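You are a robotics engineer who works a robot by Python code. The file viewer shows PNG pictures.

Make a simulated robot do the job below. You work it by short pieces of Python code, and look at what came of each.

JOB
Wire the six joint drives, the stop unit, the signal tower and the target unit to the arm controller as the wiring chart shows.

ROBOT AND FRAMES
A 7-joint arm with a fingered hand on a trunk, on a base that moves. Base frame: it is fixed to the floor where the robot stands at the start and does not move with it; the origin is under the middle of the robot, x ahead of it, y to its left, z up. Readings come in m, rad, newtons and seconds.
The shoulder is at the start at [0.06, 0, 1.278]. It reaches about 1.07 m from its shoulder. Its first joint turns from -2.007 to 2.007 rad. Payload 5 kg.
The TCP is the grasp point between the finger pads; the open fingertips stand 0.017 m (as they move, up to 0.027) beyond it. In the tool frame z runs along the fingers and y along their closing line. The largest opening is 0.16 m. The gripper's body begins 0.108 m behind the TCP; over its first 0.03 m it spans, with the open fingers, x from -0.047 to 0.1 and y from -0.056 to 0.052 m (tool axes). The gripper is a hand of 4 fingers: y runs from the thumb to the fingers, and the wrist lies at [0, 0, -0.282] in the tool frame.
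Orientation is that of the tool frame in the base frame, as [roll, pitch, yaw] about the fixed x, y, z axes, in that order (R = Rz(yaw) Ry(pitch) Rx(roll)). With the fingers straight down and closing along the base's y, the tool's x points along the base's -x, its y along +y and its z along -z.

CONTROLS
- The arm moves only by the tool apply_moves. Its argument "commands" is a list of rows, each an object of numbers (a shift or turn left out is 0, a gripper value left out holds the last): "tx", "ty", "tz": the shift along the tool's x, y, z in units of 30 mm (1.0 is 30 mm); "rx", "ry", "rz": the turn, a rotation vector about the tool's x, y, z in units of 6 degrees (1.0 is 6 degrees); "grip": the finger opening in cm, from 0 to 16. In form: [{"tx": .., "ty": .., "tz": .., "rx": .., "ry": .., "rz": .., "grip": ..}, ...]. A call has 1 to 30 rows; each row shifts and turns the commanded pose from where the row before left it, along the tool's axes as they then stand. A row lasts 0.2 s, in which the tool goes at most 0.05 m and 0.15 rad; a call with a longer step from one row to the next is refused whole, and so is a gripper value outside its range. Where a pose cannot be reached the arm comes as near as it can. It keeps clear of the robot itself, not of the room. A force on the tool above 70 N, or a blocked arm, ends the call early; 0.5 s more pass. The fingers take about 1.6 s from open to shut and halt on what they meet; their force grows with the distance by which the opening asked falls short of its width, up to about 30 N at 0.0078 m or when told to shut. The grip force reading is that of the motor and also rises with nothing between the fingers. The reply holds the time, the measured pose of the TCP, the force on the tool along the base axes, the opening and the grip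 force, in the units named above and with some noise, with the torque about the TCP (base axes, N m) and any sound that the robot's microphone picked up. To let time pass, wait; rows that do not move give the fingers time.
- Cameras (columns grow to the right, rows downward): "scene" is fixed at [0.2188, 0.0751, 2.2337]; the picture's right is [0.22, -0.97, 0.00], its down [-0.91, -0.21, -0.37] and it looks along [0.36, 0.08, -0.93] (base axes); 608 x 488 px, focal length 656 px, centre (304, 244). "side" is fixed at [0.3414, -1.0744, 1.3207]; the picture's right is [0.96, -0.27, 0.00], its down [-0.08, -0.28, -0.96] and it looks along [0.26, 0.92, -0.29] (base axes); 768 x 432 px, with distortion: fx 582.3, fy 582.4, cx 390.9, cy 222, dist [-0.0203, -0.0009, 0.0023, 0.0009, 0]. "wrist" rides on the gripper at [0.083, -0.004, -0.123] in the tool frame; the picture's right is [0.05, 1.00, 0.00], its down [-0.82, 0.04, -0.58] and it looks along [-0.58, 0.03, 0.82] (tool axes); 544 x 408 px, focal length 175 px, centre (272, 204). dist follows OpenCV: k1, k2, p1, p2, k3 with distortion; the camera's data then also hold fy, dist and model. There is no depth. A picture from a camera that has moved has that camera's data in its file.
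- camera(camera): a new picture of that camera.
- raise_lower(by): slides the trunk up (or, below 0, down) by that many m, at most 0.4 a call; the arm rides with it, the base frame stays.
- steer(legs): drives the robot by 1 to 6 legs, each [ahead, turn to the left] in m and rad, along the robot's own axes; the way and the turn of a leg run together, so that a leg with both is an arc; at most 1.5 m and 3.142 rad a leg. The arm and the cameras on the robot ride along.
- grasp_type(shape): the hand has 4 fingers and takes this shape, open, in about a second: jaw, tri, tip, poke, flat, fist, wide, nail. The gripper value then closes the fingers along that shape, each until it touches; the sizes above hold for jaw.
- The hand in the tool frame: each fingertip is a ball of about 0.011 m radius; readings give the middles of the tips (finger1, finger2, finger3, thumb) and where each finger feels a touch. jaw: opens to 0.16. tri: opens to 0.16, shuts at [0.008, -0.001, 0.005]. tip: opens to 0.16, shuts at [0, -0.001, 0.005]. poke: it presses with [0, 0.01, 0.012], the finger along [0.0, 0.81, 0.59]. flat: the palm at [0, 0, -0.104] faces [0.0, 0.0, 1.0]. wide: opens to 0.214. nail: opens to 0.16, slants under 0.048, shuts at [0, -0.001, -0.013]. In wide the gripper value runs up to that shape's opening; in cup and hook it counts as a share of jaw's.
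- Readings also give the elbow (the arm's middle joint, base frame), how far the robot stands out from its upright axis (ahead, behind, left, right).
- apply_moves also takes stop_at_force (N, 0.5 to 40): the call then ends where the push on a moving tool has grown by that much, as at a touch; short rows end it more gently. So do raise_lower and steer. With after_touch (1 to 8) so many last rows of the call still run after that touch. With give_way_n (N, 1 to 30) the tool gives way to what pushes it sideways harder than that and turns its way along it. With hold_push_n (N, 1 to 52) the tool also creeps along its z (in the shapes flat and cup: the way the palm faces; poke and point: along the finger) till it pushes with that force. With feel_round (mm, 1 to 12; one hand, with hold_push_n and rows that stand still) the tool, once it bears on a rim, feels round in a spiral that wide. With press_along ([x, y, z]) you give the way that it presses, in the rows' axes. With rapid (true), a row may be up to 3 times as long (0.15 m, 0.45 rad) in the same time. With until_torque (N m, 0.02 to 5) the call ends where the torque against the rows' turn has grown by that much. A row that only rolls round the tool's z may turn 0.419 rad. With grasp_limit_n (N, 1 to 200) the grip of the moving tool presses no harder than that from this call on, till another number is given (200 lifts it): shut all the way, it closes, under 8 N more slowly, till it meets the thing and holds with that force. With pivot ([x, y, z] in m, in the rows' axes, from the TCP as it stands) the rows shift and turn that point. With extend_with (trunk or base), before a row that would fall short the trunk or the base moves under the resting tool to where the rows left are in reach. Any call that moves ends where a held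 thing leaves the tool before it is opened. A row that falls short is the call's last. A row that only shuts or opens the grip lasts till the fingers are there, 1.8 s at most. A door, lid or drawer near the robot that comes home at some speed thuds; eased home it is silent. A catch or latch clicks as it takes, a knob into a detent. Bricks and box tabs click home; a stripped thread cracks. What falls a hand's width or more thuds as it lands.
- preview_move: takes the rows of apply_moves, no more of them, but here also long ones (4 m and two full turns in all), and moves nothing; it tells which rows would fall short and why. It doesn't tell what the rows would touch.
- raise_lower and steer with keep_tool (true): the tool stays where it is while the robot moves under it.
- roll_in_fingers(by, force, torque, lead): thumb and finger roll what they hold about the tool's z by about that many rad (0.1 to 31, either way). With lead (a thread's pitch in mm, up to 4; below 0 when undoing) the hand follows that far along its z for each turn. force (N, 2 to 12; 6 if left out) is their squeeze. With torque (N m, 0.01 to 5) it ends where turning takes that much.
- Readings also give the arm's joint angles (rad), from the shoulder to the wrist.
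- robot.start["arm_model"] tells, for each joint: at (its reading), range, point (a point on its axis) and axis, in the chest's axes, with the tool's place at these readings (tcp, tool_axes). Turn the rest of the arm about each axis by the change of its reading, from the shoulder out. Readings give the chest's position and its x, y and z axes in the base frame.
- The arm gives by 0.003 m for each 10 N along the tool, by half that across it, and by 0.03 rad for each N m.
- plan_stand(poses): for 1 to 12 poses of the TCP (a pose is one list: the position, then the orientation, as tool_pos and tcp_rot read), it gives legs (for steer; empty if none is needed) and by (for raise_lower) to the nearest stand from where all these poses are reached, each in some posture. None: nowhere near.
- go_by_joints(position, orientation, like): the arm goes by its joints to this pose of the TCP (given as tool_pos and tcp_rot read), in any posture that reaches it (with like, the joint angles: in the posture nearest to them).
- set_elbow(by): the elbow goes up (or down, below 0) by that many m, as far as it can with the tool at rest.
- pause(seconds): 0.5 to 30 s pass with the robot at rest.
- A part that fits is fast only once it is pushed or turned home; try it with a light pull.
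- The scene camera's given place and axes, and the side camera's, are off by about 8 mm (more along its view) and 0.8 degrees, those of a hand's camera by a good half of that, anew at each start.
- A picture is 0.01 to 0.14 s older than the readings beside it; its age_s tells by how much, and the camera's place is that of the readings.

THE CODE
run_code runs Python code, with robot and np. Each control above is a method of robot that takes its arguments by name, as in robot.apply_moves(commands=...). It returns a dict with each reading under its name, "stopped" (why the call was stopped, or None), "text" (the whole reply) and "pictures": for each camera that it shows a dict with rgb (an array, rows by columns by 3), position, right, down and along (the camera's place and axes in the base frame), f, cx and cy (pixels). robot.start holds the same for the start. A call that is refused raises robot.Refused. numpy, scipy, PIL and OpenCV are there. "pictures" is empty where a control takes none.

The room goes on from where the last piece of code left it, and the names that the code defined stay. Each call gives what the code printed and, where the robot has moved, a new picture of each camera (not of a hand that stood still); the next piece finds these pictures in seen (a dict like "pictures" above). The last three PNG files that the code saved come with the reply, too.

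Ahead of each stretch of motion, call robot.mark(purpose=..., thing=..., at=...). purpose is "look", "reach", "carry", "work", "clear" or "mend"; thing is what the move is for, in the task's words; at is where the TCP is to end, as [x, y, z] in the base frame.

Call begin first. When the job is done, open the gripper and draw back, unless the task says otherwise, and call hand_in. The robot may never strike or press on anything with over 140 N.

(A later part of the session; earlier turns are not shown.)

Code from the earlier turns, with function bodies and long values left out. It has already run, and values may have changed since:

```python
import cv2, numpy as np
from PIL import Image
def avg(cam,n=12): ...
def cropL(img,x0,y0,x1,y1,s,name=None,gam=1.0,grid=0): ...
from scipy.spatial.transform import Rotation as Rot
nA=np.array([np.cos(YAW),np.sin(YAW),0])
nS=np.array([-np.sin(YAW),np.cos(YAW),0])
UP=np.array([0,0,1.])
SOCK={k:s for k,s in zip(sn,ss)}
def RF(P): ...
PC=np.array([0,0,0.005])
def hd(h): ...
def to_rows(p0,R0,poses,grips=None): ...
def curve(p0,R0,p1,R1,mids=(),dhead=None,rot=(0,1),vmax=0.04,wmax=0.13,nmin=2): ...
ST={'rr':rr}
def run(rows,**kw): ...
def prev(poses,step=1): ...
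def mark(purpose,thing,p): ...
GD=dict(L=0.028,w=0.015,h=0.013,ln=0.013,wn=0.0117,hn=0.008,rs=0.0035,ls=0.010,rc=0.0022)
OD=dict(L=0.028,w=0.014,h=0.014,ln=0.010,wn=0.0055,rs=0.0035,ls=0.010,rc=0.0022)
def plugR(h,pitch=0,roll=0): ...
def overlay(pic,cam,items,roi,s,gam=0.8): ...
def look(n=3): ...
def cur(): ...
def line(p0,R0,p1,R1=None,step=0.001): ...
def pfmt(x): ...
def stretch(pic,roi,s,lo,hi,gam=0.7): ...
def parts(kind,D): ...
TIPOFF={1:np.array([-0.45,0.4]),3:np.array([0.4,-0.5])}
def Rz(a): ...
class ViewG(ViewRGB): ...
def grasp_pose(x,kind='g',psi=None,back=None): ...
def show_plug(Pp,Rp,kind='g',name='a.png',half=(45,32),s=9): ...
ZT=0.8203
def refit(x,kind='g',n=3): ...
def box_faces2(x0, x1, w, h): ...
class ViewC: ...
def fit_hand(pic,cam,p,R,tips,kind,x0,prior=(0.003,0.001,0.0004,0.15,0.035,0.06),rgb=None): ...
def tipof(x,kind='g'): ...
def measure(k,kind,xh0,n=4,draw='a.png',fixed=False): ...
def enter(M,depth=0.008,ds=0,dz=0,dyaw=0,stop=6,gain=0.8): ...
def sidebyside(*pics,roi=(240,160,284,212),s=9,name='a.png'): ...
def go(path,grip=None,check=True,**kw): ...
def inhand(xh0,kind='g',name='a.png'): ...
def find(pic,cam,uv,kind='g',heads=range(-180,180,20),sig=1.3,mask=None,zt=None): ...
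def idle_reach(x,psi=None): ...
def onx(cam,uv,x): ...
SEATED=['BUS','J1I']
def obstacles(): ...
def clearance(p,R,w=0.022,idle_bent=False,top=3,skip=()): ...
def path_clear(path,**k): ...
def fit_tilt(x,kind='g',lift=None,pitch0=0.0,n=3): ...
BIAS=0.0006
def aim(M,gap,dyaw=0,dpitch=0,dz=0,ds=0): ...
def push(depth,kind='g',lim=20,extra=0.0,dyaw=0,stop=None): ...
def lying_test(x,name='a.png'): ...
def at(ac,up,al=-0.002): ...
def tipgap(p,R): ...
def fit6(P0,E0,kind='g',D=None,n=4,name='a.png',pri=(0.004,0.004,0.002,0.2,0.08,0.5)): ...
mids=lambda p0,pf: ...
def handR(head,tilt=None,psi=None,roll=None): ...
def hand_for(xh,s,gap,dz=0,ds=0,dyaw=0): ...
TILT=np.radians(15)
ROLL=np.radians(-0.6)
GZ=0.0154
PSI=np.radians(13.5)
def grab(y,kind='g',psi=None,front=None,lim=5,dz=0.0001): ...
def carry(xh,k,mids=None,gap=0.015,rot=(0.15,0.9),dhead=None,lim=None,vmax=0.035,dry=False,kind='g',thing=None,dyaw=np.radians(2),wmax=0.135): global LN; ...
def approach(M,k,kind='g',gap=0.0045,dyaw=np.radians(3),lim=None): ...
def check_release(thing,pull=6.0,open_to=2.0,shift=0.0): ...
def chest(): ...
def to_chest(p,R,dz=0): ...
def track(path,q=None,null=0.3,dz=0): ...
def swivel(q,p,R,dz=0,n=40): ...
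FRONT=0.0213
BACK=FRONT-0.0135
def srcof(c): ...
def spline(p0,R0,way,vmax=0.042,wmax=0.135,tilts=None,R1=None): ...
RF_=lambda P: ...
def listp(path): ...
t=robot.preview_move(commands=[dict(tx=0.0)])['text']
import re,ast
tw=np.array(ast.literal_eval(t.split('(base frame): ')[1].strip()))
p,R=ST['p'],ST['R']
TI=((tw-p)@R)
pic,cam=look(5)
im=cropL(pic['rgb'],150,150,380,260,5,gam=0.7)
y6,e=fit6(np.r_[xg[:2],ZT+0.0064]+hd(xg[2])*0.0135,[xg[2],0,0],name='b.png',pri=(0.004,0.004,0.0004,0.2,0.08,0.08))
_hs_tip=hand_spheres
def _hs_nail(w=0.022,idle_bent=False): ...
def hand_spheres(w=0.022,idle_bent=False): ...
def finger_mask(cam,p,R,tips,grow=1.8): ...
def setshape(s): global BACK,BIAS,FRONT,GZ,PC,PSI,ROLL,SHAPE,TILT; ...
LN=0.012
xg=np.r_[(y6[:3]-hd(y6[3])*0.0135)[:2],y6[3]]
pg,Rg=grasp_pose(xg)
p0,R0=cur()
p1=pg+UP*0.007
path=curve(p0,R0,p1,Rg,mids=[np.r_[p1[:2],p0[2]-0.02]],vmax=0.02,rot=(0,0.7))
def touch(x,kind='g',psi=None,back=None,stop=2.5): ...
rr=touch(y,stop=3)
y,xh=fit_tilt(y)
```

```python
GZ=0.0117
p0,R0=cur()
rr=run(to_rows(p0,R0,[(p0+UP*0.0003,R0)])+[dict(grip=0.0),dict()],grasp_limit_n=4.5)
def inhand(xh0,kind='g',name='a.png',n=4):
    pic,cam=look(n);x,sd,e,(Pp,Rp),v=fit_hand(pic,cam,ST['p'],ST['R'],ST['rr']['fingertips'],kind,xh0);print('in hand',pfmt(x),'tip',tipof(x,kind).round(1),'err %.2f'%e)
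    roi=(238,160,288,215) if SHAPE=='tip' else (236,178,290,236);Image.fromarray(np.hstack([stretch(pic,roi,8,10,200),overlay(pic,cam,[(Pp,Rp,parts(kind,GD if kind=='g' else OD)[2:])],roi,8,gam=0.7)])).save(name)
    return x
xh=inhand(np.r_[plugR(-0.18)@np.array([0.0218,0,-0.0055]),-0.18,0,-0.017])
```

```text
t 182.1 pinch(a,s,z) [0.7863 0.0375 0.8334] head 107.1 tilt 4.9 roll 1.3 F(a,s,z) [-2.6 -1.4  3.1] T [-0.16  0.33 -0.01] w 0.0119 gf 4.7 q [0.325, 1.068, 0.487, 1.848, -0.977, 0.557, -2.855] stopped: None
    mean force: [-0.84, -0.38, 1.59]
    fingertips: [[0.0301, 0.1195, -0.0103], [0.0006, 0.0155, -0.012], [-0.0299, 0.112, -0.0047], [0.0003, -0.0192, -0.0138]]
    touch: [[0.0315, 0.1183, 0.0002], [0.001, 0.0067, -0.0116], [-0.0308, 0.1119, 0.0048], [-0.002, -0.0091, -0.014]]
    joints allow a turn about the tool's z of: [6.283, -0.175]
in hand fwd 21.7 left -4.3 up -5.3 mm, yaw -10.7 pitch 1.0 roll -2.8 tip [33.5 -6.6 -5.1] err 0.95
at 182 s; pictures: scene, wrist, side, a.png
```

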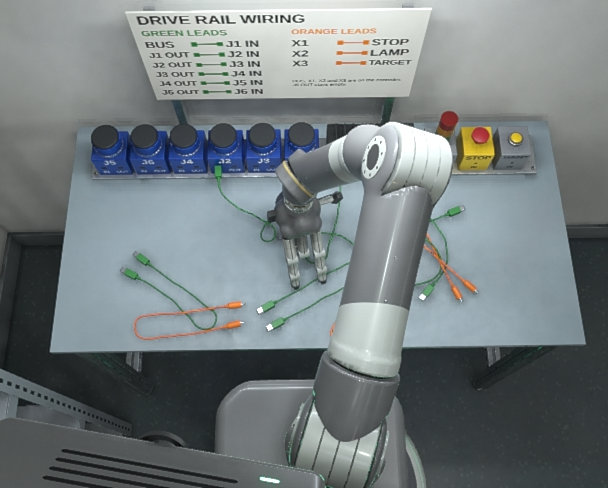

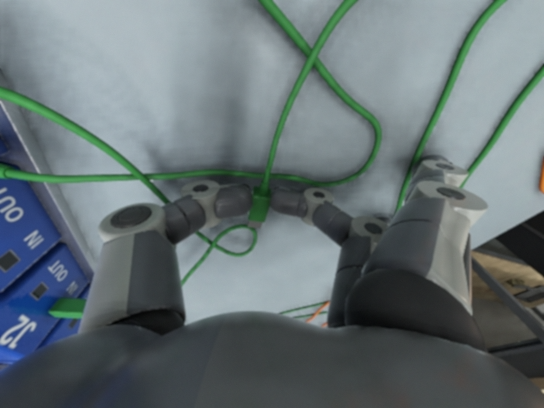

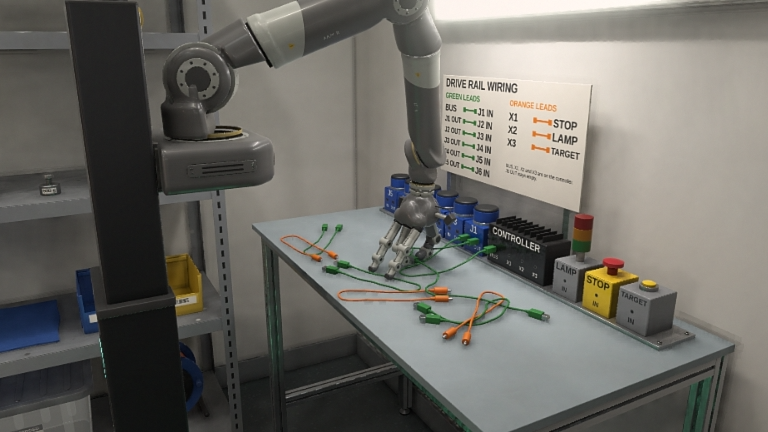

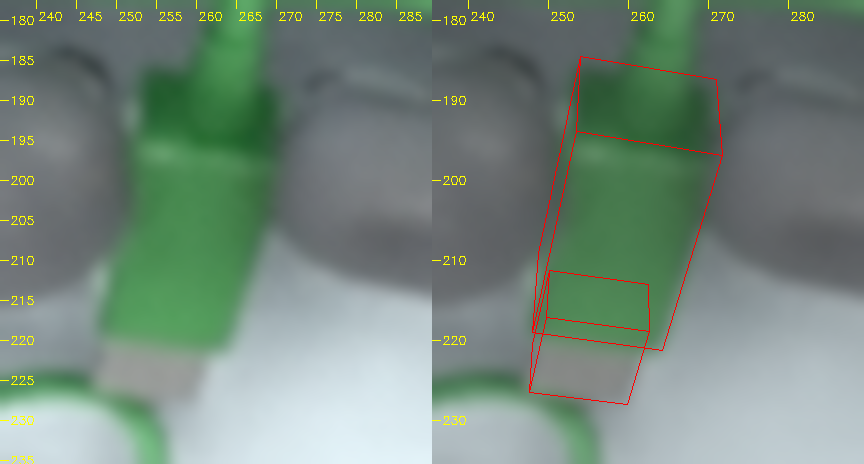

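```python
def hand_spheres(w=0.022,idle_bent=False):
    f=float(idle_bent);fn=(_hs_nail if SHAPE=='nail' else _hs_tip);A,B=fn(w,False),fn(w,True)
    return [(a[0],a[1]*(1-f)+b[1]*f,a[2]*(1-f)+b[2]*f) for a,b in zip(A,B)]
def carry(xh,k,mids=None,gap=0.014,rot=(0.15,0.9),dhead=None,lim=None,vmax=0.04,dry=False,kind='g',thing=None,dyaw=np.radians(2),wmax=0.14,ds=0,bent=0.8):
    global LN
    LN=(GD if kind=='g' else OD)['ln']
    p0,R0=cur();pf,Rf=hand_for(np.r_[xh[:5],xh[5]*0.5],SOCK[k],gap,dyaw=dyaw,ds=ds)
    mids=[p0+UP*0.06,pf-nA*0.05+UP*0.025] if mids is None else mids(p0,pf)
    path=curve(p0,R0,pf,Rf,mids=mids,rot=rot,dhead=dhead,vmax=vmax,wmax=wmax)
    pc=path_clear(path[::2]+path[-2:],w=0.012,idle_bent=bent);print(len(path),'rows; clearance',pc)
    if dry: prev(path,1 if len(path)<=30 else 2);return path
    if pc[0]<1.5: print('TOO TIGHT');return None
    mark('carry',thing or (('green lead to '+k[:2]+(' IN' if k[2]=='I' else ' OUT')) if k[0]=='J' else 'orange lead to '+k),pf)
    if go(path,**({} if lim is None else dict(grasp_limit_n=lim))) is None: return None
    return measure(k,kind,xh)
mids=lambda p0,pf:[p0+UP*0.11,pf-nA*0.055+UP*0.075+nS*0.02]
path=carry(xh,'J3I',mids=mids,rot=(0.08,0.8),ds=0.005,dry=True,dyaw=0.0);listp(path)
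```

```text
16 rows; clearance (3.9, 'idle_front', 'plug J2I')
every row is in reach
fingertips at the last pose, as now bent (base frame): [[0.77, 0.433, 0.869], [0.84, 0.35, 0.87], [0.828, 0.451, 0.869], [0.854, 0.319, 0.871]]
[[  0.787   0.037   0.849 106.872]
 [  0.788   0.04    0.867 102.539]
 [  0.791   0.044   0.88   94.831]
 [  0.794   0.05    0.892  87.123]
 [  0.799   0.057   0.902  79.415]
 [  0.804   0.065   0.91   71.707]
 [  0.81    0.074   0.916  63.999]
 [  0.817   0.083   0.92   56.291]
 [  0.824   0.091   0.922  48.583]
 [  0.832   0.1     0.923  40.875]
 [  0.84    0.108   0.921  33.167]
 [  0.849   0.115   0.918  25.459]
 [  0.858   0.121   0.913  17.751]
 [  0.868   0.126   0.905  10.659]
 [  0.89    0.13    0.884  10.659]
 [  0.899   0.127   0.872  10.659]]
at 182 s; pictures: scene, wrist, side
```

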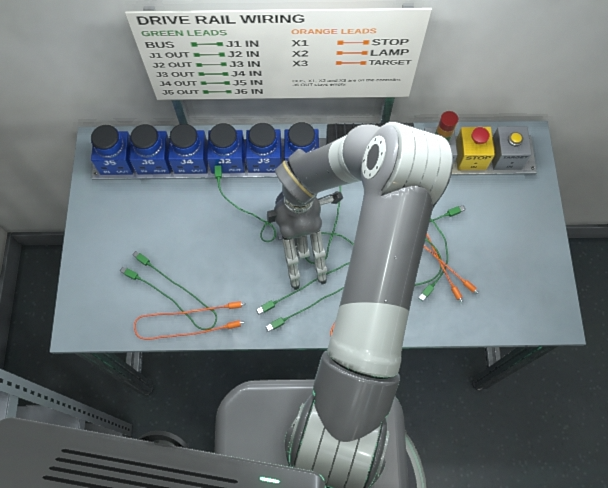

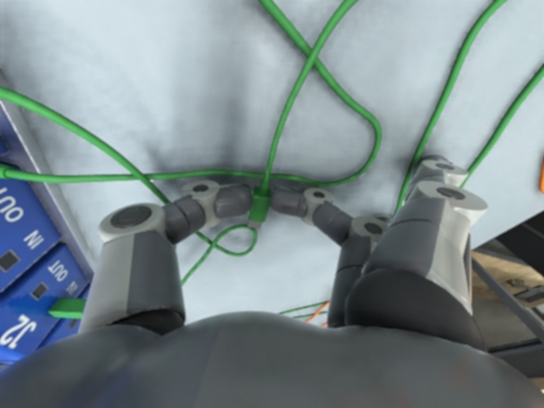

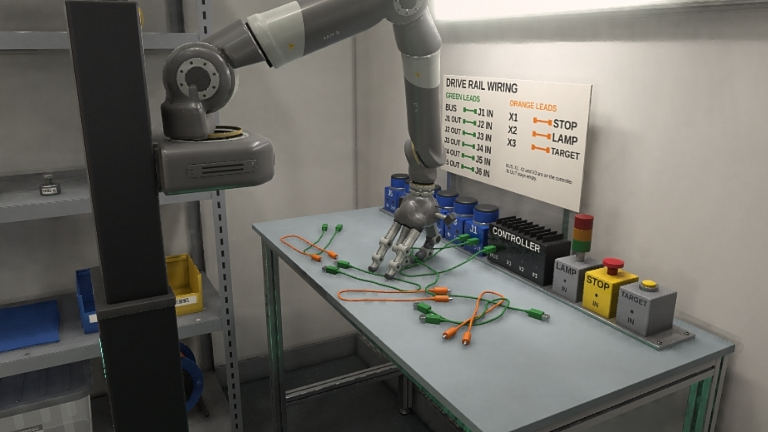

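```python
M=carry(xh,'J3I',mids=mids,rot=(0.08,0.8),ds=0.005,dyaw=0.0)
```

```text
16 rows; clearance (3.9, 'idle_front', 'plug J2I')
t 185.8 pinch(a,s,z) [0.9027 0.1291 0.8703] head 10.9 tilt 4.8 roll 1.6 F(a,s,z) [-0.1 -0.3  0.2] T [-0.01  0.02 -0.02] w 0.0119 gf 4.9 q [-0.087, 1.04, 0.218, 1.538, -0.482, 0.593, -1.436] stopped: None
    fingertips: [[0.0293, 0.1075, -0.0007], [0.0006, 0.0155, -0.012], [-0.0296, 0.1077, -0.0017], [0.0003, -0.0192, -0.0138]]
    touch: [-, [0.0007, 0.0074, -0.0122], -, [-0.0019, -0.0084, -0.014]]
    joints allow a turn about the tool's z of: [5.76, -1.92]
hand fwd 22.2 left -3.6 up -5.8 mm, yaw -7.5 pitch -0.9 roll -1.8 tip [34.  -5.1 -6. ] 0.91
sock d [-1.07  0.59] +- [0.03 0.03] 1.03 | socket - tip (a,s,z) mm [11.62 -9.37  1.83] plug yaw 3.4 pitch -1.3 roll -0.2 idle gap 25.9 thumb gap 30.3
at 186 s; pictures: scene, wrist, side, a.png
```

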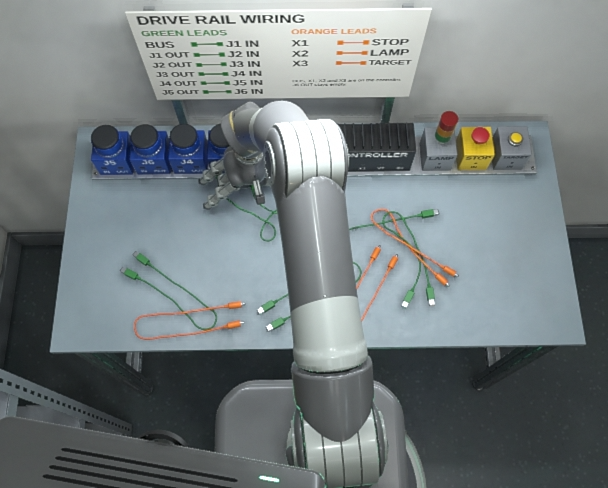

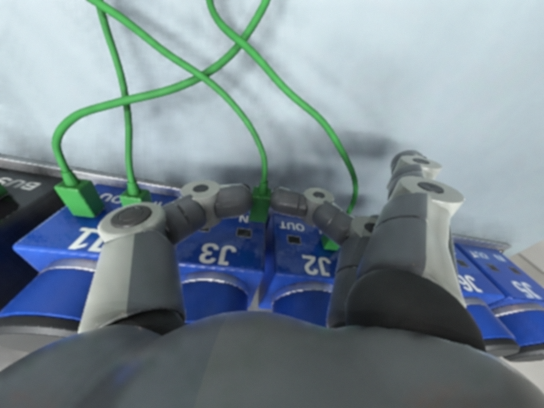

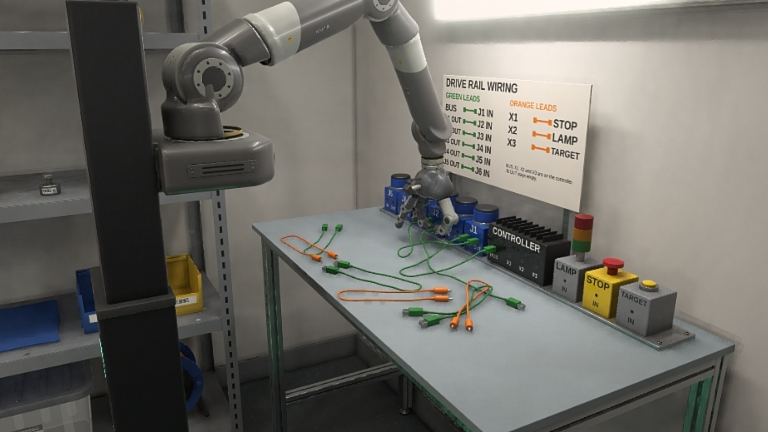

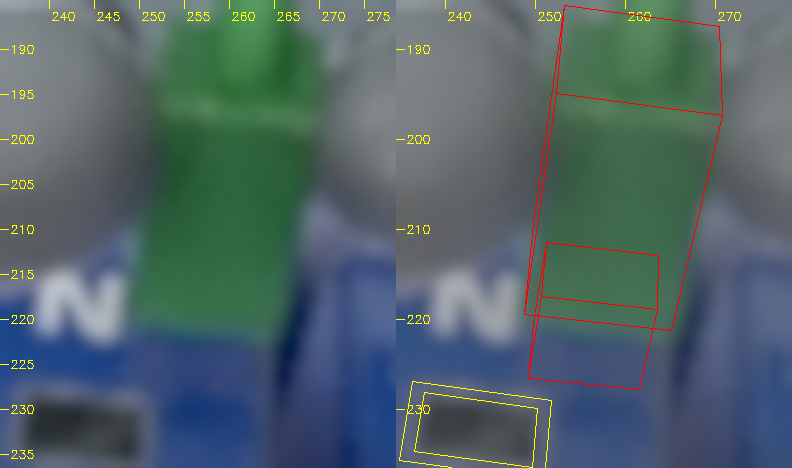

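```python
M=approach(M,'J3I',dyaw=np.radians(2.5),gap=0.004)
```

```text
clearance when home [(-11.3, 'idle_front', 'plug J2I'), (-6.4, 'idle_front', 'relief J2I'), (-2.8, 'idle_front', 'J2')]
t 186.6 pinch(a,s,z) [0.9079 0.1191 0.8714] head 10.1 tilt 5.6 roll 1.5 F(a,s,z) [ 0.7 -0.9 -1.2] T [0.01 0.01 0.  ] w 0.0118 gf 4.1 q [-0.077, 1.04, 0.213, 1.532, -0.48, 0.579, -1.431] stopped: None
    fingertips: [[0.0293, 0.1075, -0.0007], [0.0006, 0.0155, -0.012], [-0.0296, 0.1077, -0.0017], [0.0003, -0.0192, -0.0138]]
    touch: [-, [0.001, 0.0064, -0.0114], -, [-0.0009, -0.009, -0.0148]]
    joints allow a turn about the tool's z of: [5.585, -1.92]
hand fwd 20.8 left -3.5 up -5.0 mm, yaw -7.4 pitch -3.5 roll -4.0 tip [32.7 -5.1 -5.7] 1.05
sock d [-1.16  0.67] +- [0.06 0.08] 1.1 | socket - tip (a,s,z) mm [5.45 0.38 0.18] plug yaw 2.7 pitch -1.6 roll -1.4 idle gap 17.7 thumb gap 23.9
at 187 s; pictures: scene, wrist, side, a.png
```

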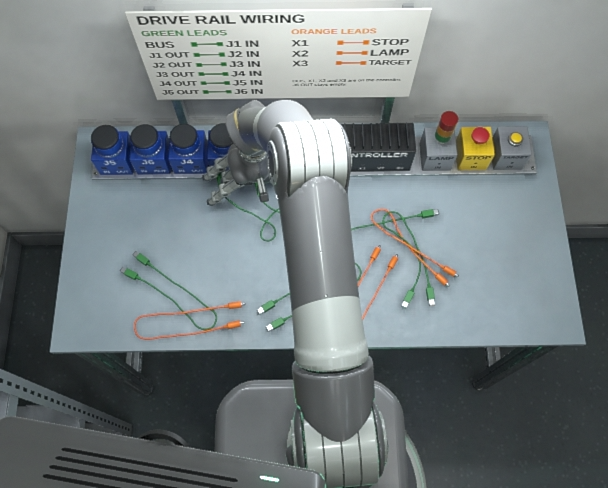

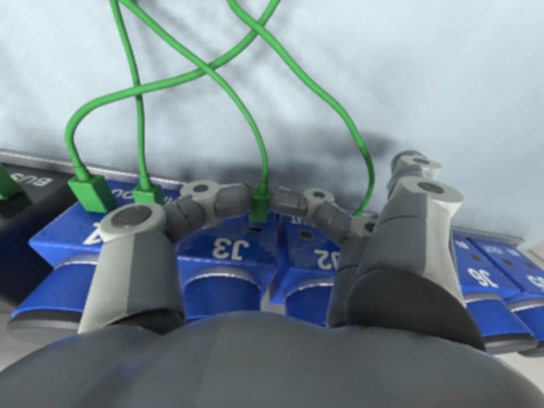

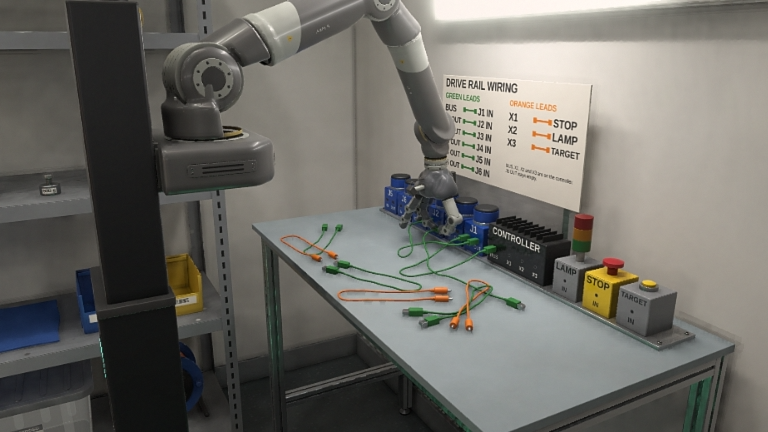

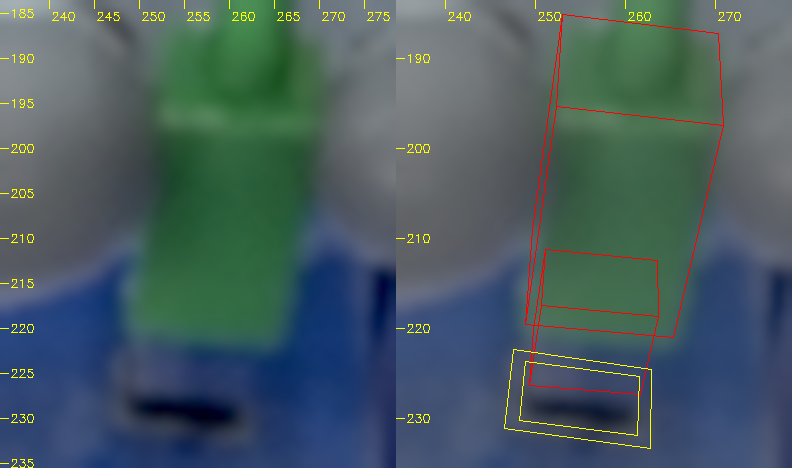

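```python
rr=enter(M,depth=0.0065,gain=0.3,stop=5.5)
Image.fromarray(stretch(ST['pic'],(236,178,290,240),9,10,190)).save('a.png')
```

```text
t 189.3 pinch(a,s,z) [0.9178 0.1213 0.8721] head 10.1 tilt 5.6 roll 1.5 F(a,s,z) [-3.9 -0.7  0. ] T [ 0.01 -0.03 -0.03] w 0.0117 gf 4.5 q [-0.073, 1.056, 0.216, 1.492, -0.485, 0.611, -1.45] stopped: None
    fingertips: [[0.0293, 0.1075, -0.0007], [-0.0002, 0.0154, -0.0126], [-0.0296, 0.1077, -0.0017], [0.0003, -0.0192, -0.0138]]
    touch: [-, [0.0007, 0.006, -0.0133], -, [-0.0015, -0.0089, -0.0134]]
    joints allow a turn about the tool's z of: [5.585, -1.92]
depth about 4.5 mm
at 189 s; pictures: scene, wrist, side, a.png
```

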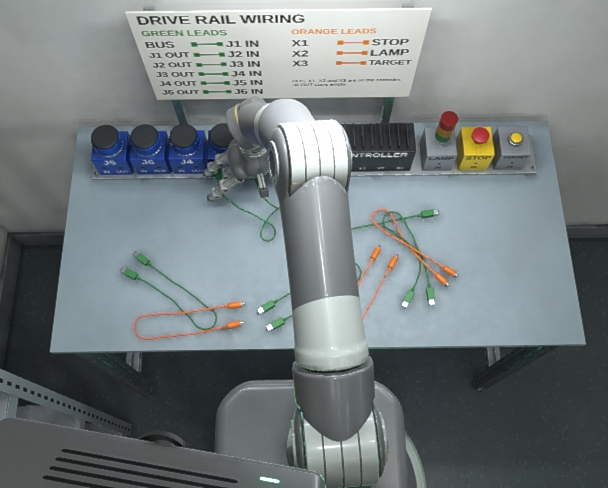

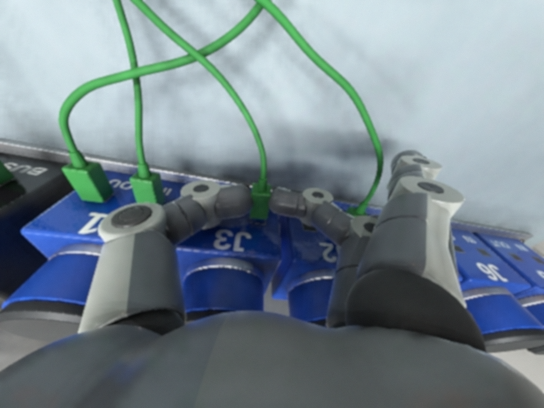

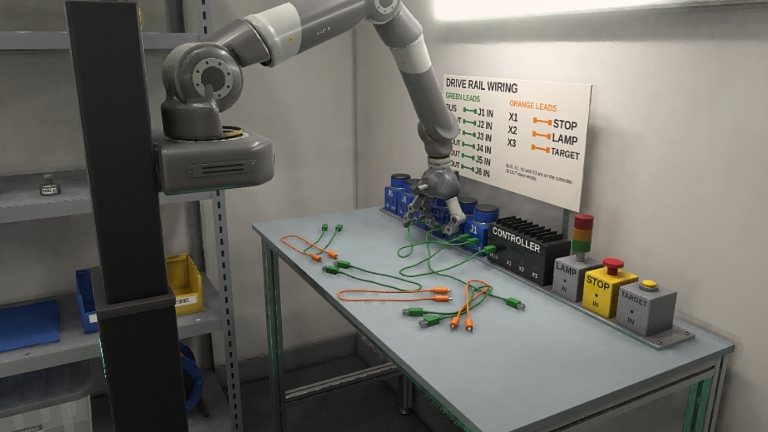

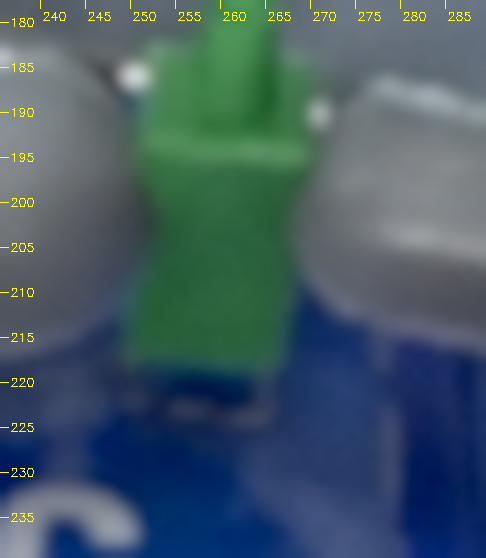

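```python
p0,R0=cur()
rr=run([dict()]+to_rows(p0,R0,line(p0,R0,p0+nA*0.005,step=0.00125)),stop_at_force=7,grasp_limit_n=11)
look(3);print('advance',RF(ST['p']-p0))
x0=M['x'].copy();x0[:3]-=plugR(x0[3])[:,0]*0.003
M2=measure('J3I','g',x0)
```

```text
t 190.8 pinch(a,s,z) [0.922  0.1219 0.8721] head 10.4 tilt 5.7 roll 1.5 F(a,s,z) [-10.1  -1.1   2.8] T [ 0.08 -0.13  0.17] w 0.0087 gf 11.0 q [-0.07, 1.063, 0.222, 1.478, -0.487, 0.618, -1.461] stopped: None
    fingertips: [[0.0304, 0.0973, 0.0032], [0.0006, 0.0128, -0.0124], [-0.0297, 0.1019, 0.0009], [0.0003, -0.0192, -0.0138]]
    touch: [-, [0.0023, 0.0058, -0.0109], [-0.0285, 0.0904, -0.0084], [-0.003, -0.0095, -0.0092]]
    joints allow a turn about the tool's z of: [5.585, -1.92]
advance [ 0.0032  0.0012 -0.0011]
hand fwd 17.5 left -3.1 up -6.2 mm, yaw -5.5 pitch -5.0 roll -2.1 tip [29.4 -4.2 -7.3] 0.98
sock d [-1.62 10.5 ] +- [0.1  0.15] 0.71 | socket - tip (a,s,z) mm [-3.6  -2.42 11.33] plug yaw 5.0 pitch -4.4 roll -0.4 idle gap 3.7 thumb gap 10.6
at 191 s; pictures: scene, wrist, side, a.png
```

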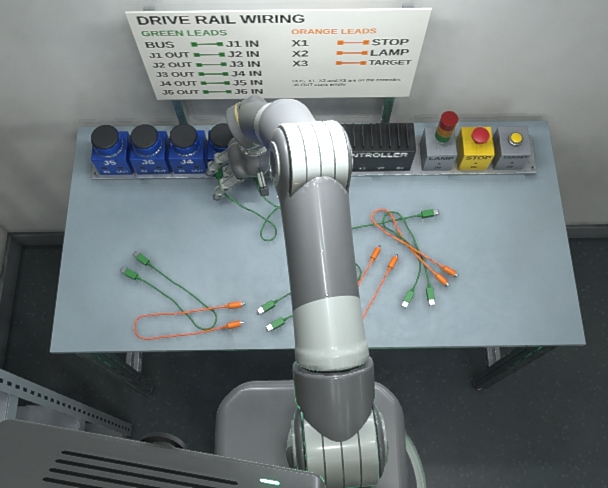

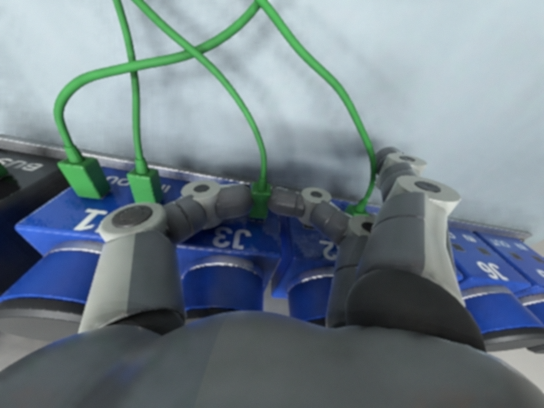

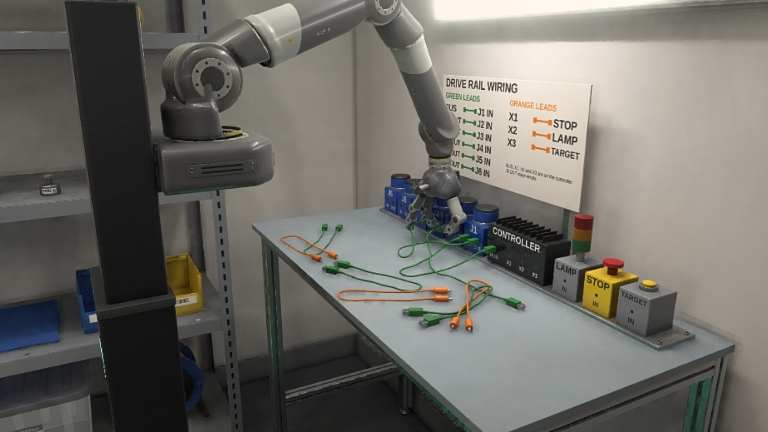

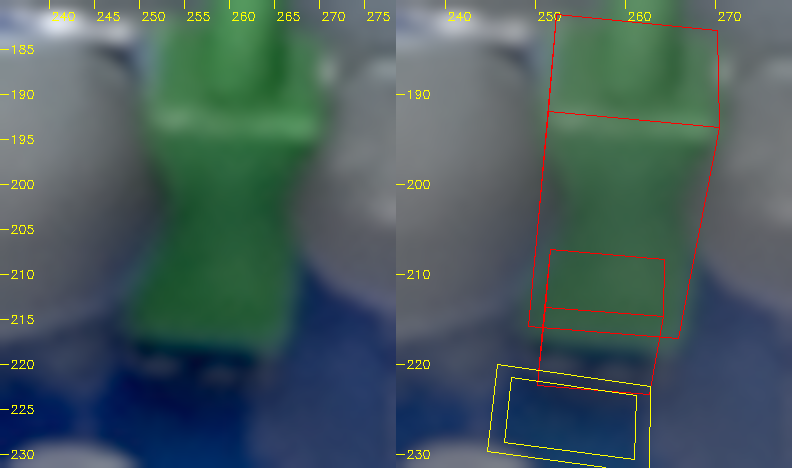

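```python
p0,R0=cur();p1=p0-nA*0.0048;p2=p1-nA*0.0052-UP*0.001
rr=run(to_rows(p0,R0,[(p0-nA*0.003,R0),(p1,R0),(p1,R0),(p2,R0)],[None,None,2.0,None]),grasp_limit_n=200)
x0=M2['x'].copy();x0[:3]+=plugR(x0[3])[:,0]*0.006+np.array([0,0,0.001])
pic,cam=look(4);x,sd,e,(Pp,Rp),v=fit_hand(pic,cam,ST['p'],ST['R'],ST['rr']['fingertips'],'g',x0,prior=(0.004,0.003,0.0008,0.15,0.05,0.06))
print(pfmt(x),'along/across',(plugR(x[3]).T@x[:3]*1000).round(1),'front at',RF(Pp));show_plug(Pp,Rp)
```

```text
t 192.8 pinch(a,s,z) [0.915  0.1205 0.8706] head 10.0 tilt 5.7 roll 1.1 F(a,s,z) [ 0.   0.6 -0.4] T [-0.    0.03  0.01] w 0.0211 gf 0.0 q [-0.082, 1.052, 0.208, 1.504, -0.487, 0.599, -1.433] stopped: None
    fingertips: [[0.0303, 0.1256, -0.0152], [0.0001, 0.0214, -0.012], [-0.0302, 0.1243, -0.0151], [-0.0001, -0.0234, -0.0145]]
    joints allow a turn about the tool's z of: [5.585, -1.92]
fwd 21.0 left -3.3 up -2.8 mm, yaw -2.2 pitch -6.8 roll 2.3 along/across [21.1 -2.5 -2.8] front at [0.9366 0.12   0.8691]
at 193 s; pictures: scene, wrist, side, a.png
```

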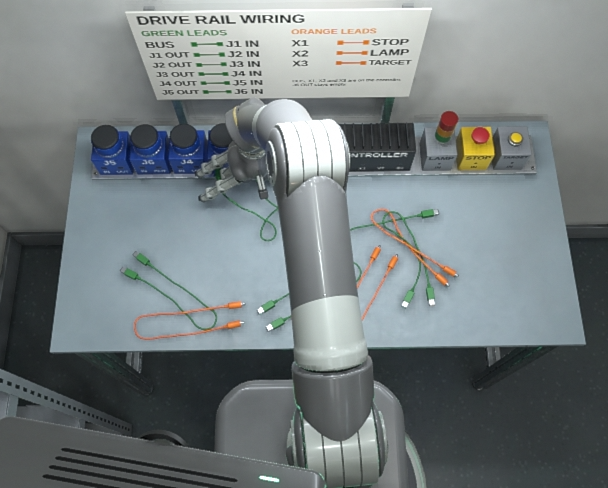

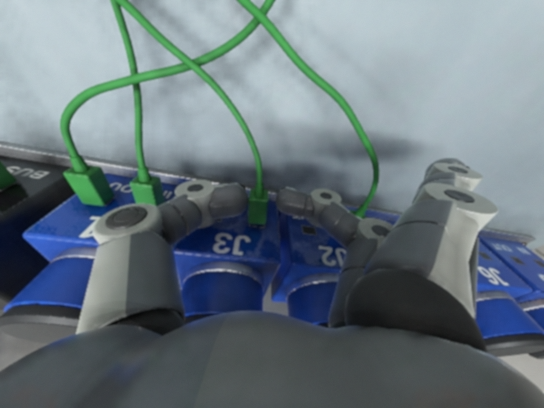

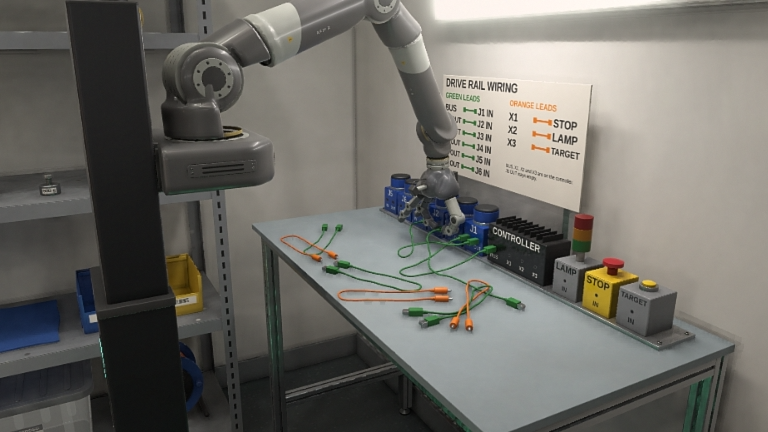

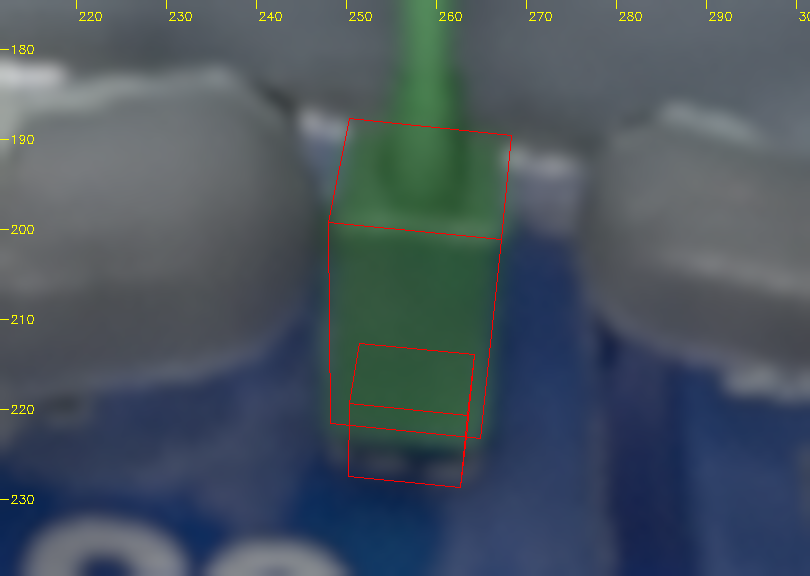

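```python
rr=run([dict(grip=0.0),dict()],grasp_limit_n=22)
x0=np.r_[plugR(np.radians(-8))@np.array([0.024,0,-0.005]),np.radians(-8),0,0]
pic,cam=look(4);x,sd,e,(Pp,Rp),v=fit_hand(pic,cam,ST['p'],ST['R'],ST['rr']['fingertips'],'g',x0,prior=(0.004,0.003,0.0003,0.15,0.01,0.06))
print(pfmt(x),'along/across',(plugR(x[3]).T@x[:3]*1000).round(1),'front at',RF(Pp));show_plug(Pp,Rp)
```

```text
t 194.3 pinch(a,s,z) [0.9176 0.1198 0.8715] head 9.9 tilt 5.7 roll 1.1 F(a,s,z) [-0.5 -1.9  0. ] T [ 0.09 -0.01 -0.03] w 0.0099 gf 22.3 q [-0.08, 1.054, 0.209, 1.504, -0.485, 0.599, -1.433] stopped: None
    mean force: [0.16, -0.94, 0.29]
    fingertips: [[0.0304, 0.1066, -0.0015], [-0.0001, 0.0136, -0.0127], [-0.0304, 0.1074, -0.0018], [0.0, -0.018, -0.0151]]
    touch: [-, [0.001, 0.0067, -0.0125], [-0.029, 0.0922, -0.0103], [-0.0024, -0.0082, -0.0135]]
    joints allow a turn about the tool's z of: [5.585, -1.92]
fwd 24.4 left -2.5 up -5.2 mm, yaw -4.6 pitch -0.4 roll -3.4 along/across [24.5 -0.5 -5.2] front at [0.9404 0.1215 0.8666]
at 194 s; pictures: scene, wrist, side, a.png
```

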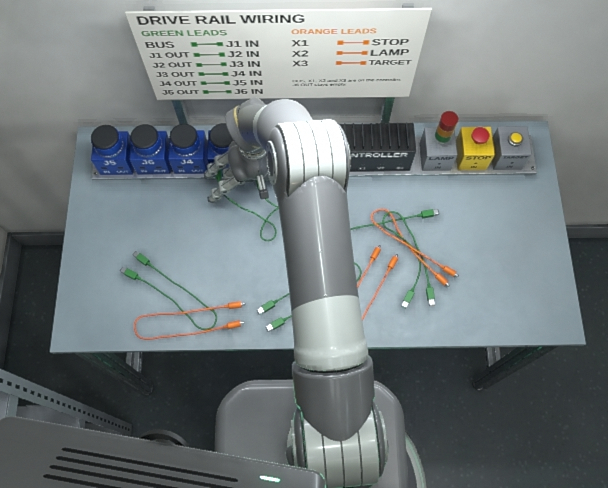

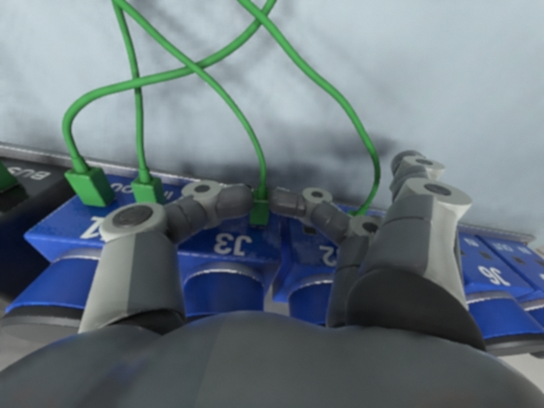

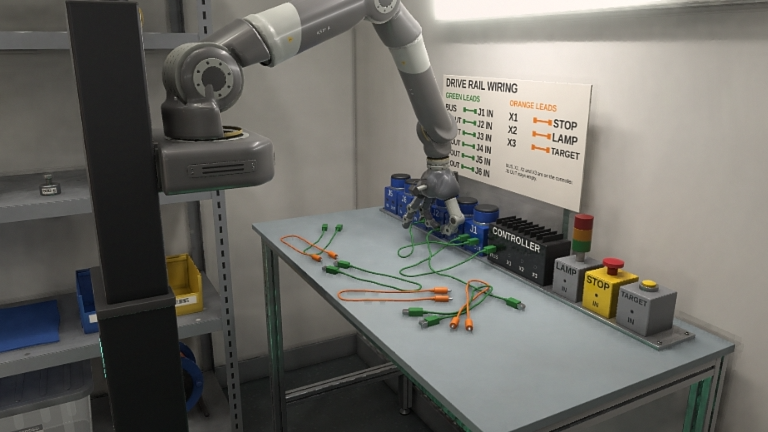

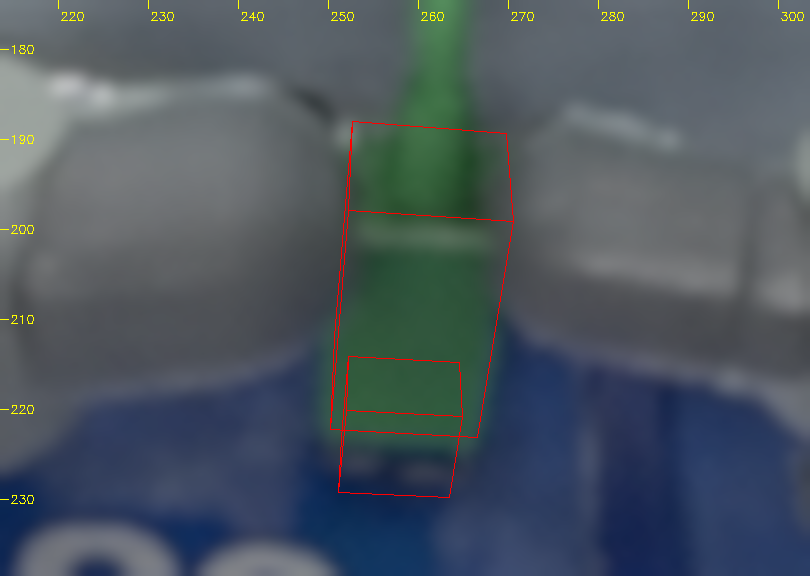

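```python
p0,R0=cur()
rr=run(to_rows(p0,R0,line(p0,R0,p0+nA*0.0175+nS*0.001,step=0.0016)),stop_at_force=29)
look(3);print(rr.get('heard'),RF(ST['p']+ST['R']@PC))
Image.fromarray(stretch(ST['pic'],(236,178,290,240),9,10,190)).save('a.png')
```

```text
t 196.7 pinch(a,s,z) [0.9225 0.1207 0.8709] head 10.1 tilt 5.6 roll 1.3 F(a,s,z) [-20.2  -2.3   2.5] T [ 0.21 -0.32  0.13] w 0.0087 gf 21.4 q [-0.075, 1.075, 0.218, 1.463, -0.49, 0.628, -1.459] stopped: None
    fingertips: [[0.0299, 0.0952, 0.0045], [-0.0003, 0.0135, -0.0125], [-0.0297, 0.1039, 0.0007], [-0.0003, -0.0186, -0.0142]]
    touch: [-, [0.0009, 0.0059, -0.0119], [-0.0292, 0.0908, -0.0106], [-0.0032, -0.0091, -0.0097]]
    joints allow a turn about the tool's z of: [5.585, -1.745]
    heard: snap
snap [0.9219 0.1206 0.8711]
at 197 s; pictures: scene, wrist, side, a.png
```

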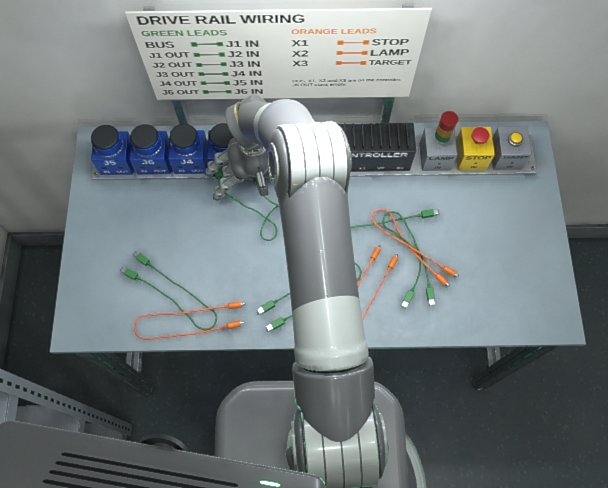

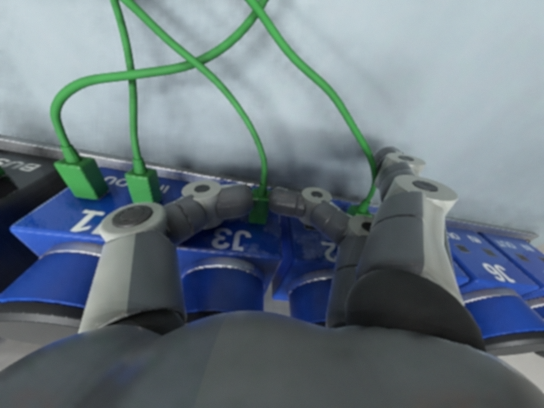

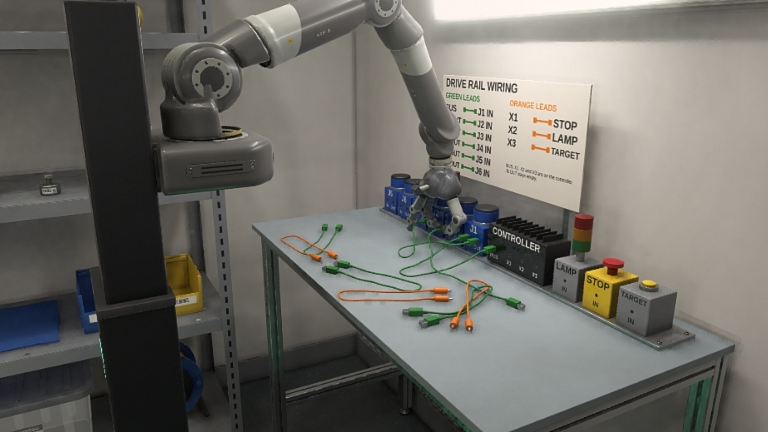

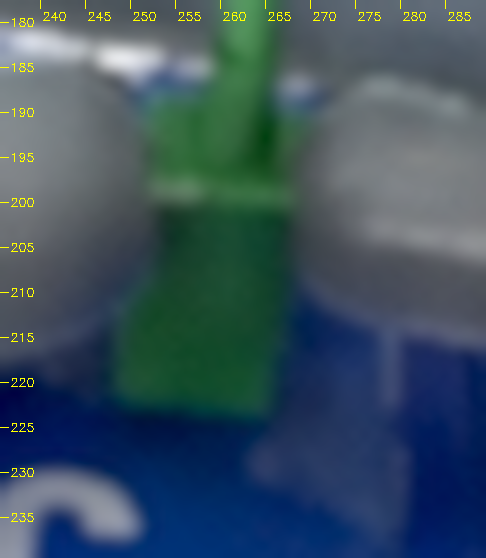

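```python
if check_release('green lead at J3 IN',pull=6.5,open_to=2.2): SEATED.append('J3I')
sc=avg('scene',6);sdp=avg('side',6)
Image.fromarray(cropL(sc['rgb'],350,190,480,320,8,gam=0.8,grid=10)).save('a.png');Image.fromarray(cropL(sdp['rgb'],390,265,540,340,9,gam=0.8,grid=10)).save('b.png')
```

```text
t 197.6 pinch(a,s,z) [0.9215 0.1215 0.8713] head 9.9 tilt 5.8 roll 1.2 F(a,s,z) [7.5 0.9 0.5] T [ 0.    0.1  -0.07] w 0.0075 gf 22.1 q [-0.08, 1.058, 0.211, 1.489, -0.489, 0.606, -1.436] stopped: None
    fingertips: [[0.0299, 0.0952, 0.0045], [-0.0009, 0.0125, -0.0116], [-0.0294, 0.1036, 0.0012], [0.0001, -0.019, -0.0142]]
    touch: [-, [0.0008, 0.0056, -0.0127], [-0.0292, 0.0901, -0.0103], [-0.0015, -0.0083, -0.0104]]
    joints allow a turn about the tool's z of: [5.585, -1.92]
pull 7.5 N, moved 0.7 mm
t 199.0 pinch(a,s,z) [0.9226 0.1191 0.871 ] head 9.9 tilt 5.7 roll 1.2 F(a,s,z) [-0.1 -0.3  0.5] T [0.03 0.   0.02] w 0.0234 gf 0.1 q [-0.08, 1.063, 0.213, 1.48, -0.49, 0.616, -1.443] stopped: None
    fingertips: [[0.0297, 0.1247, -0.0148], [0.0001, 0.0218, -0.0118], [-0.0298, 0.1244, -0.0138], [0.0005, -0.0245, -0.0144]]
    joints allow a turn about the tool's z of: [5.585, -1.92]
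at 199 s; pictures: scene, wrist, side, a.png, b.png
```

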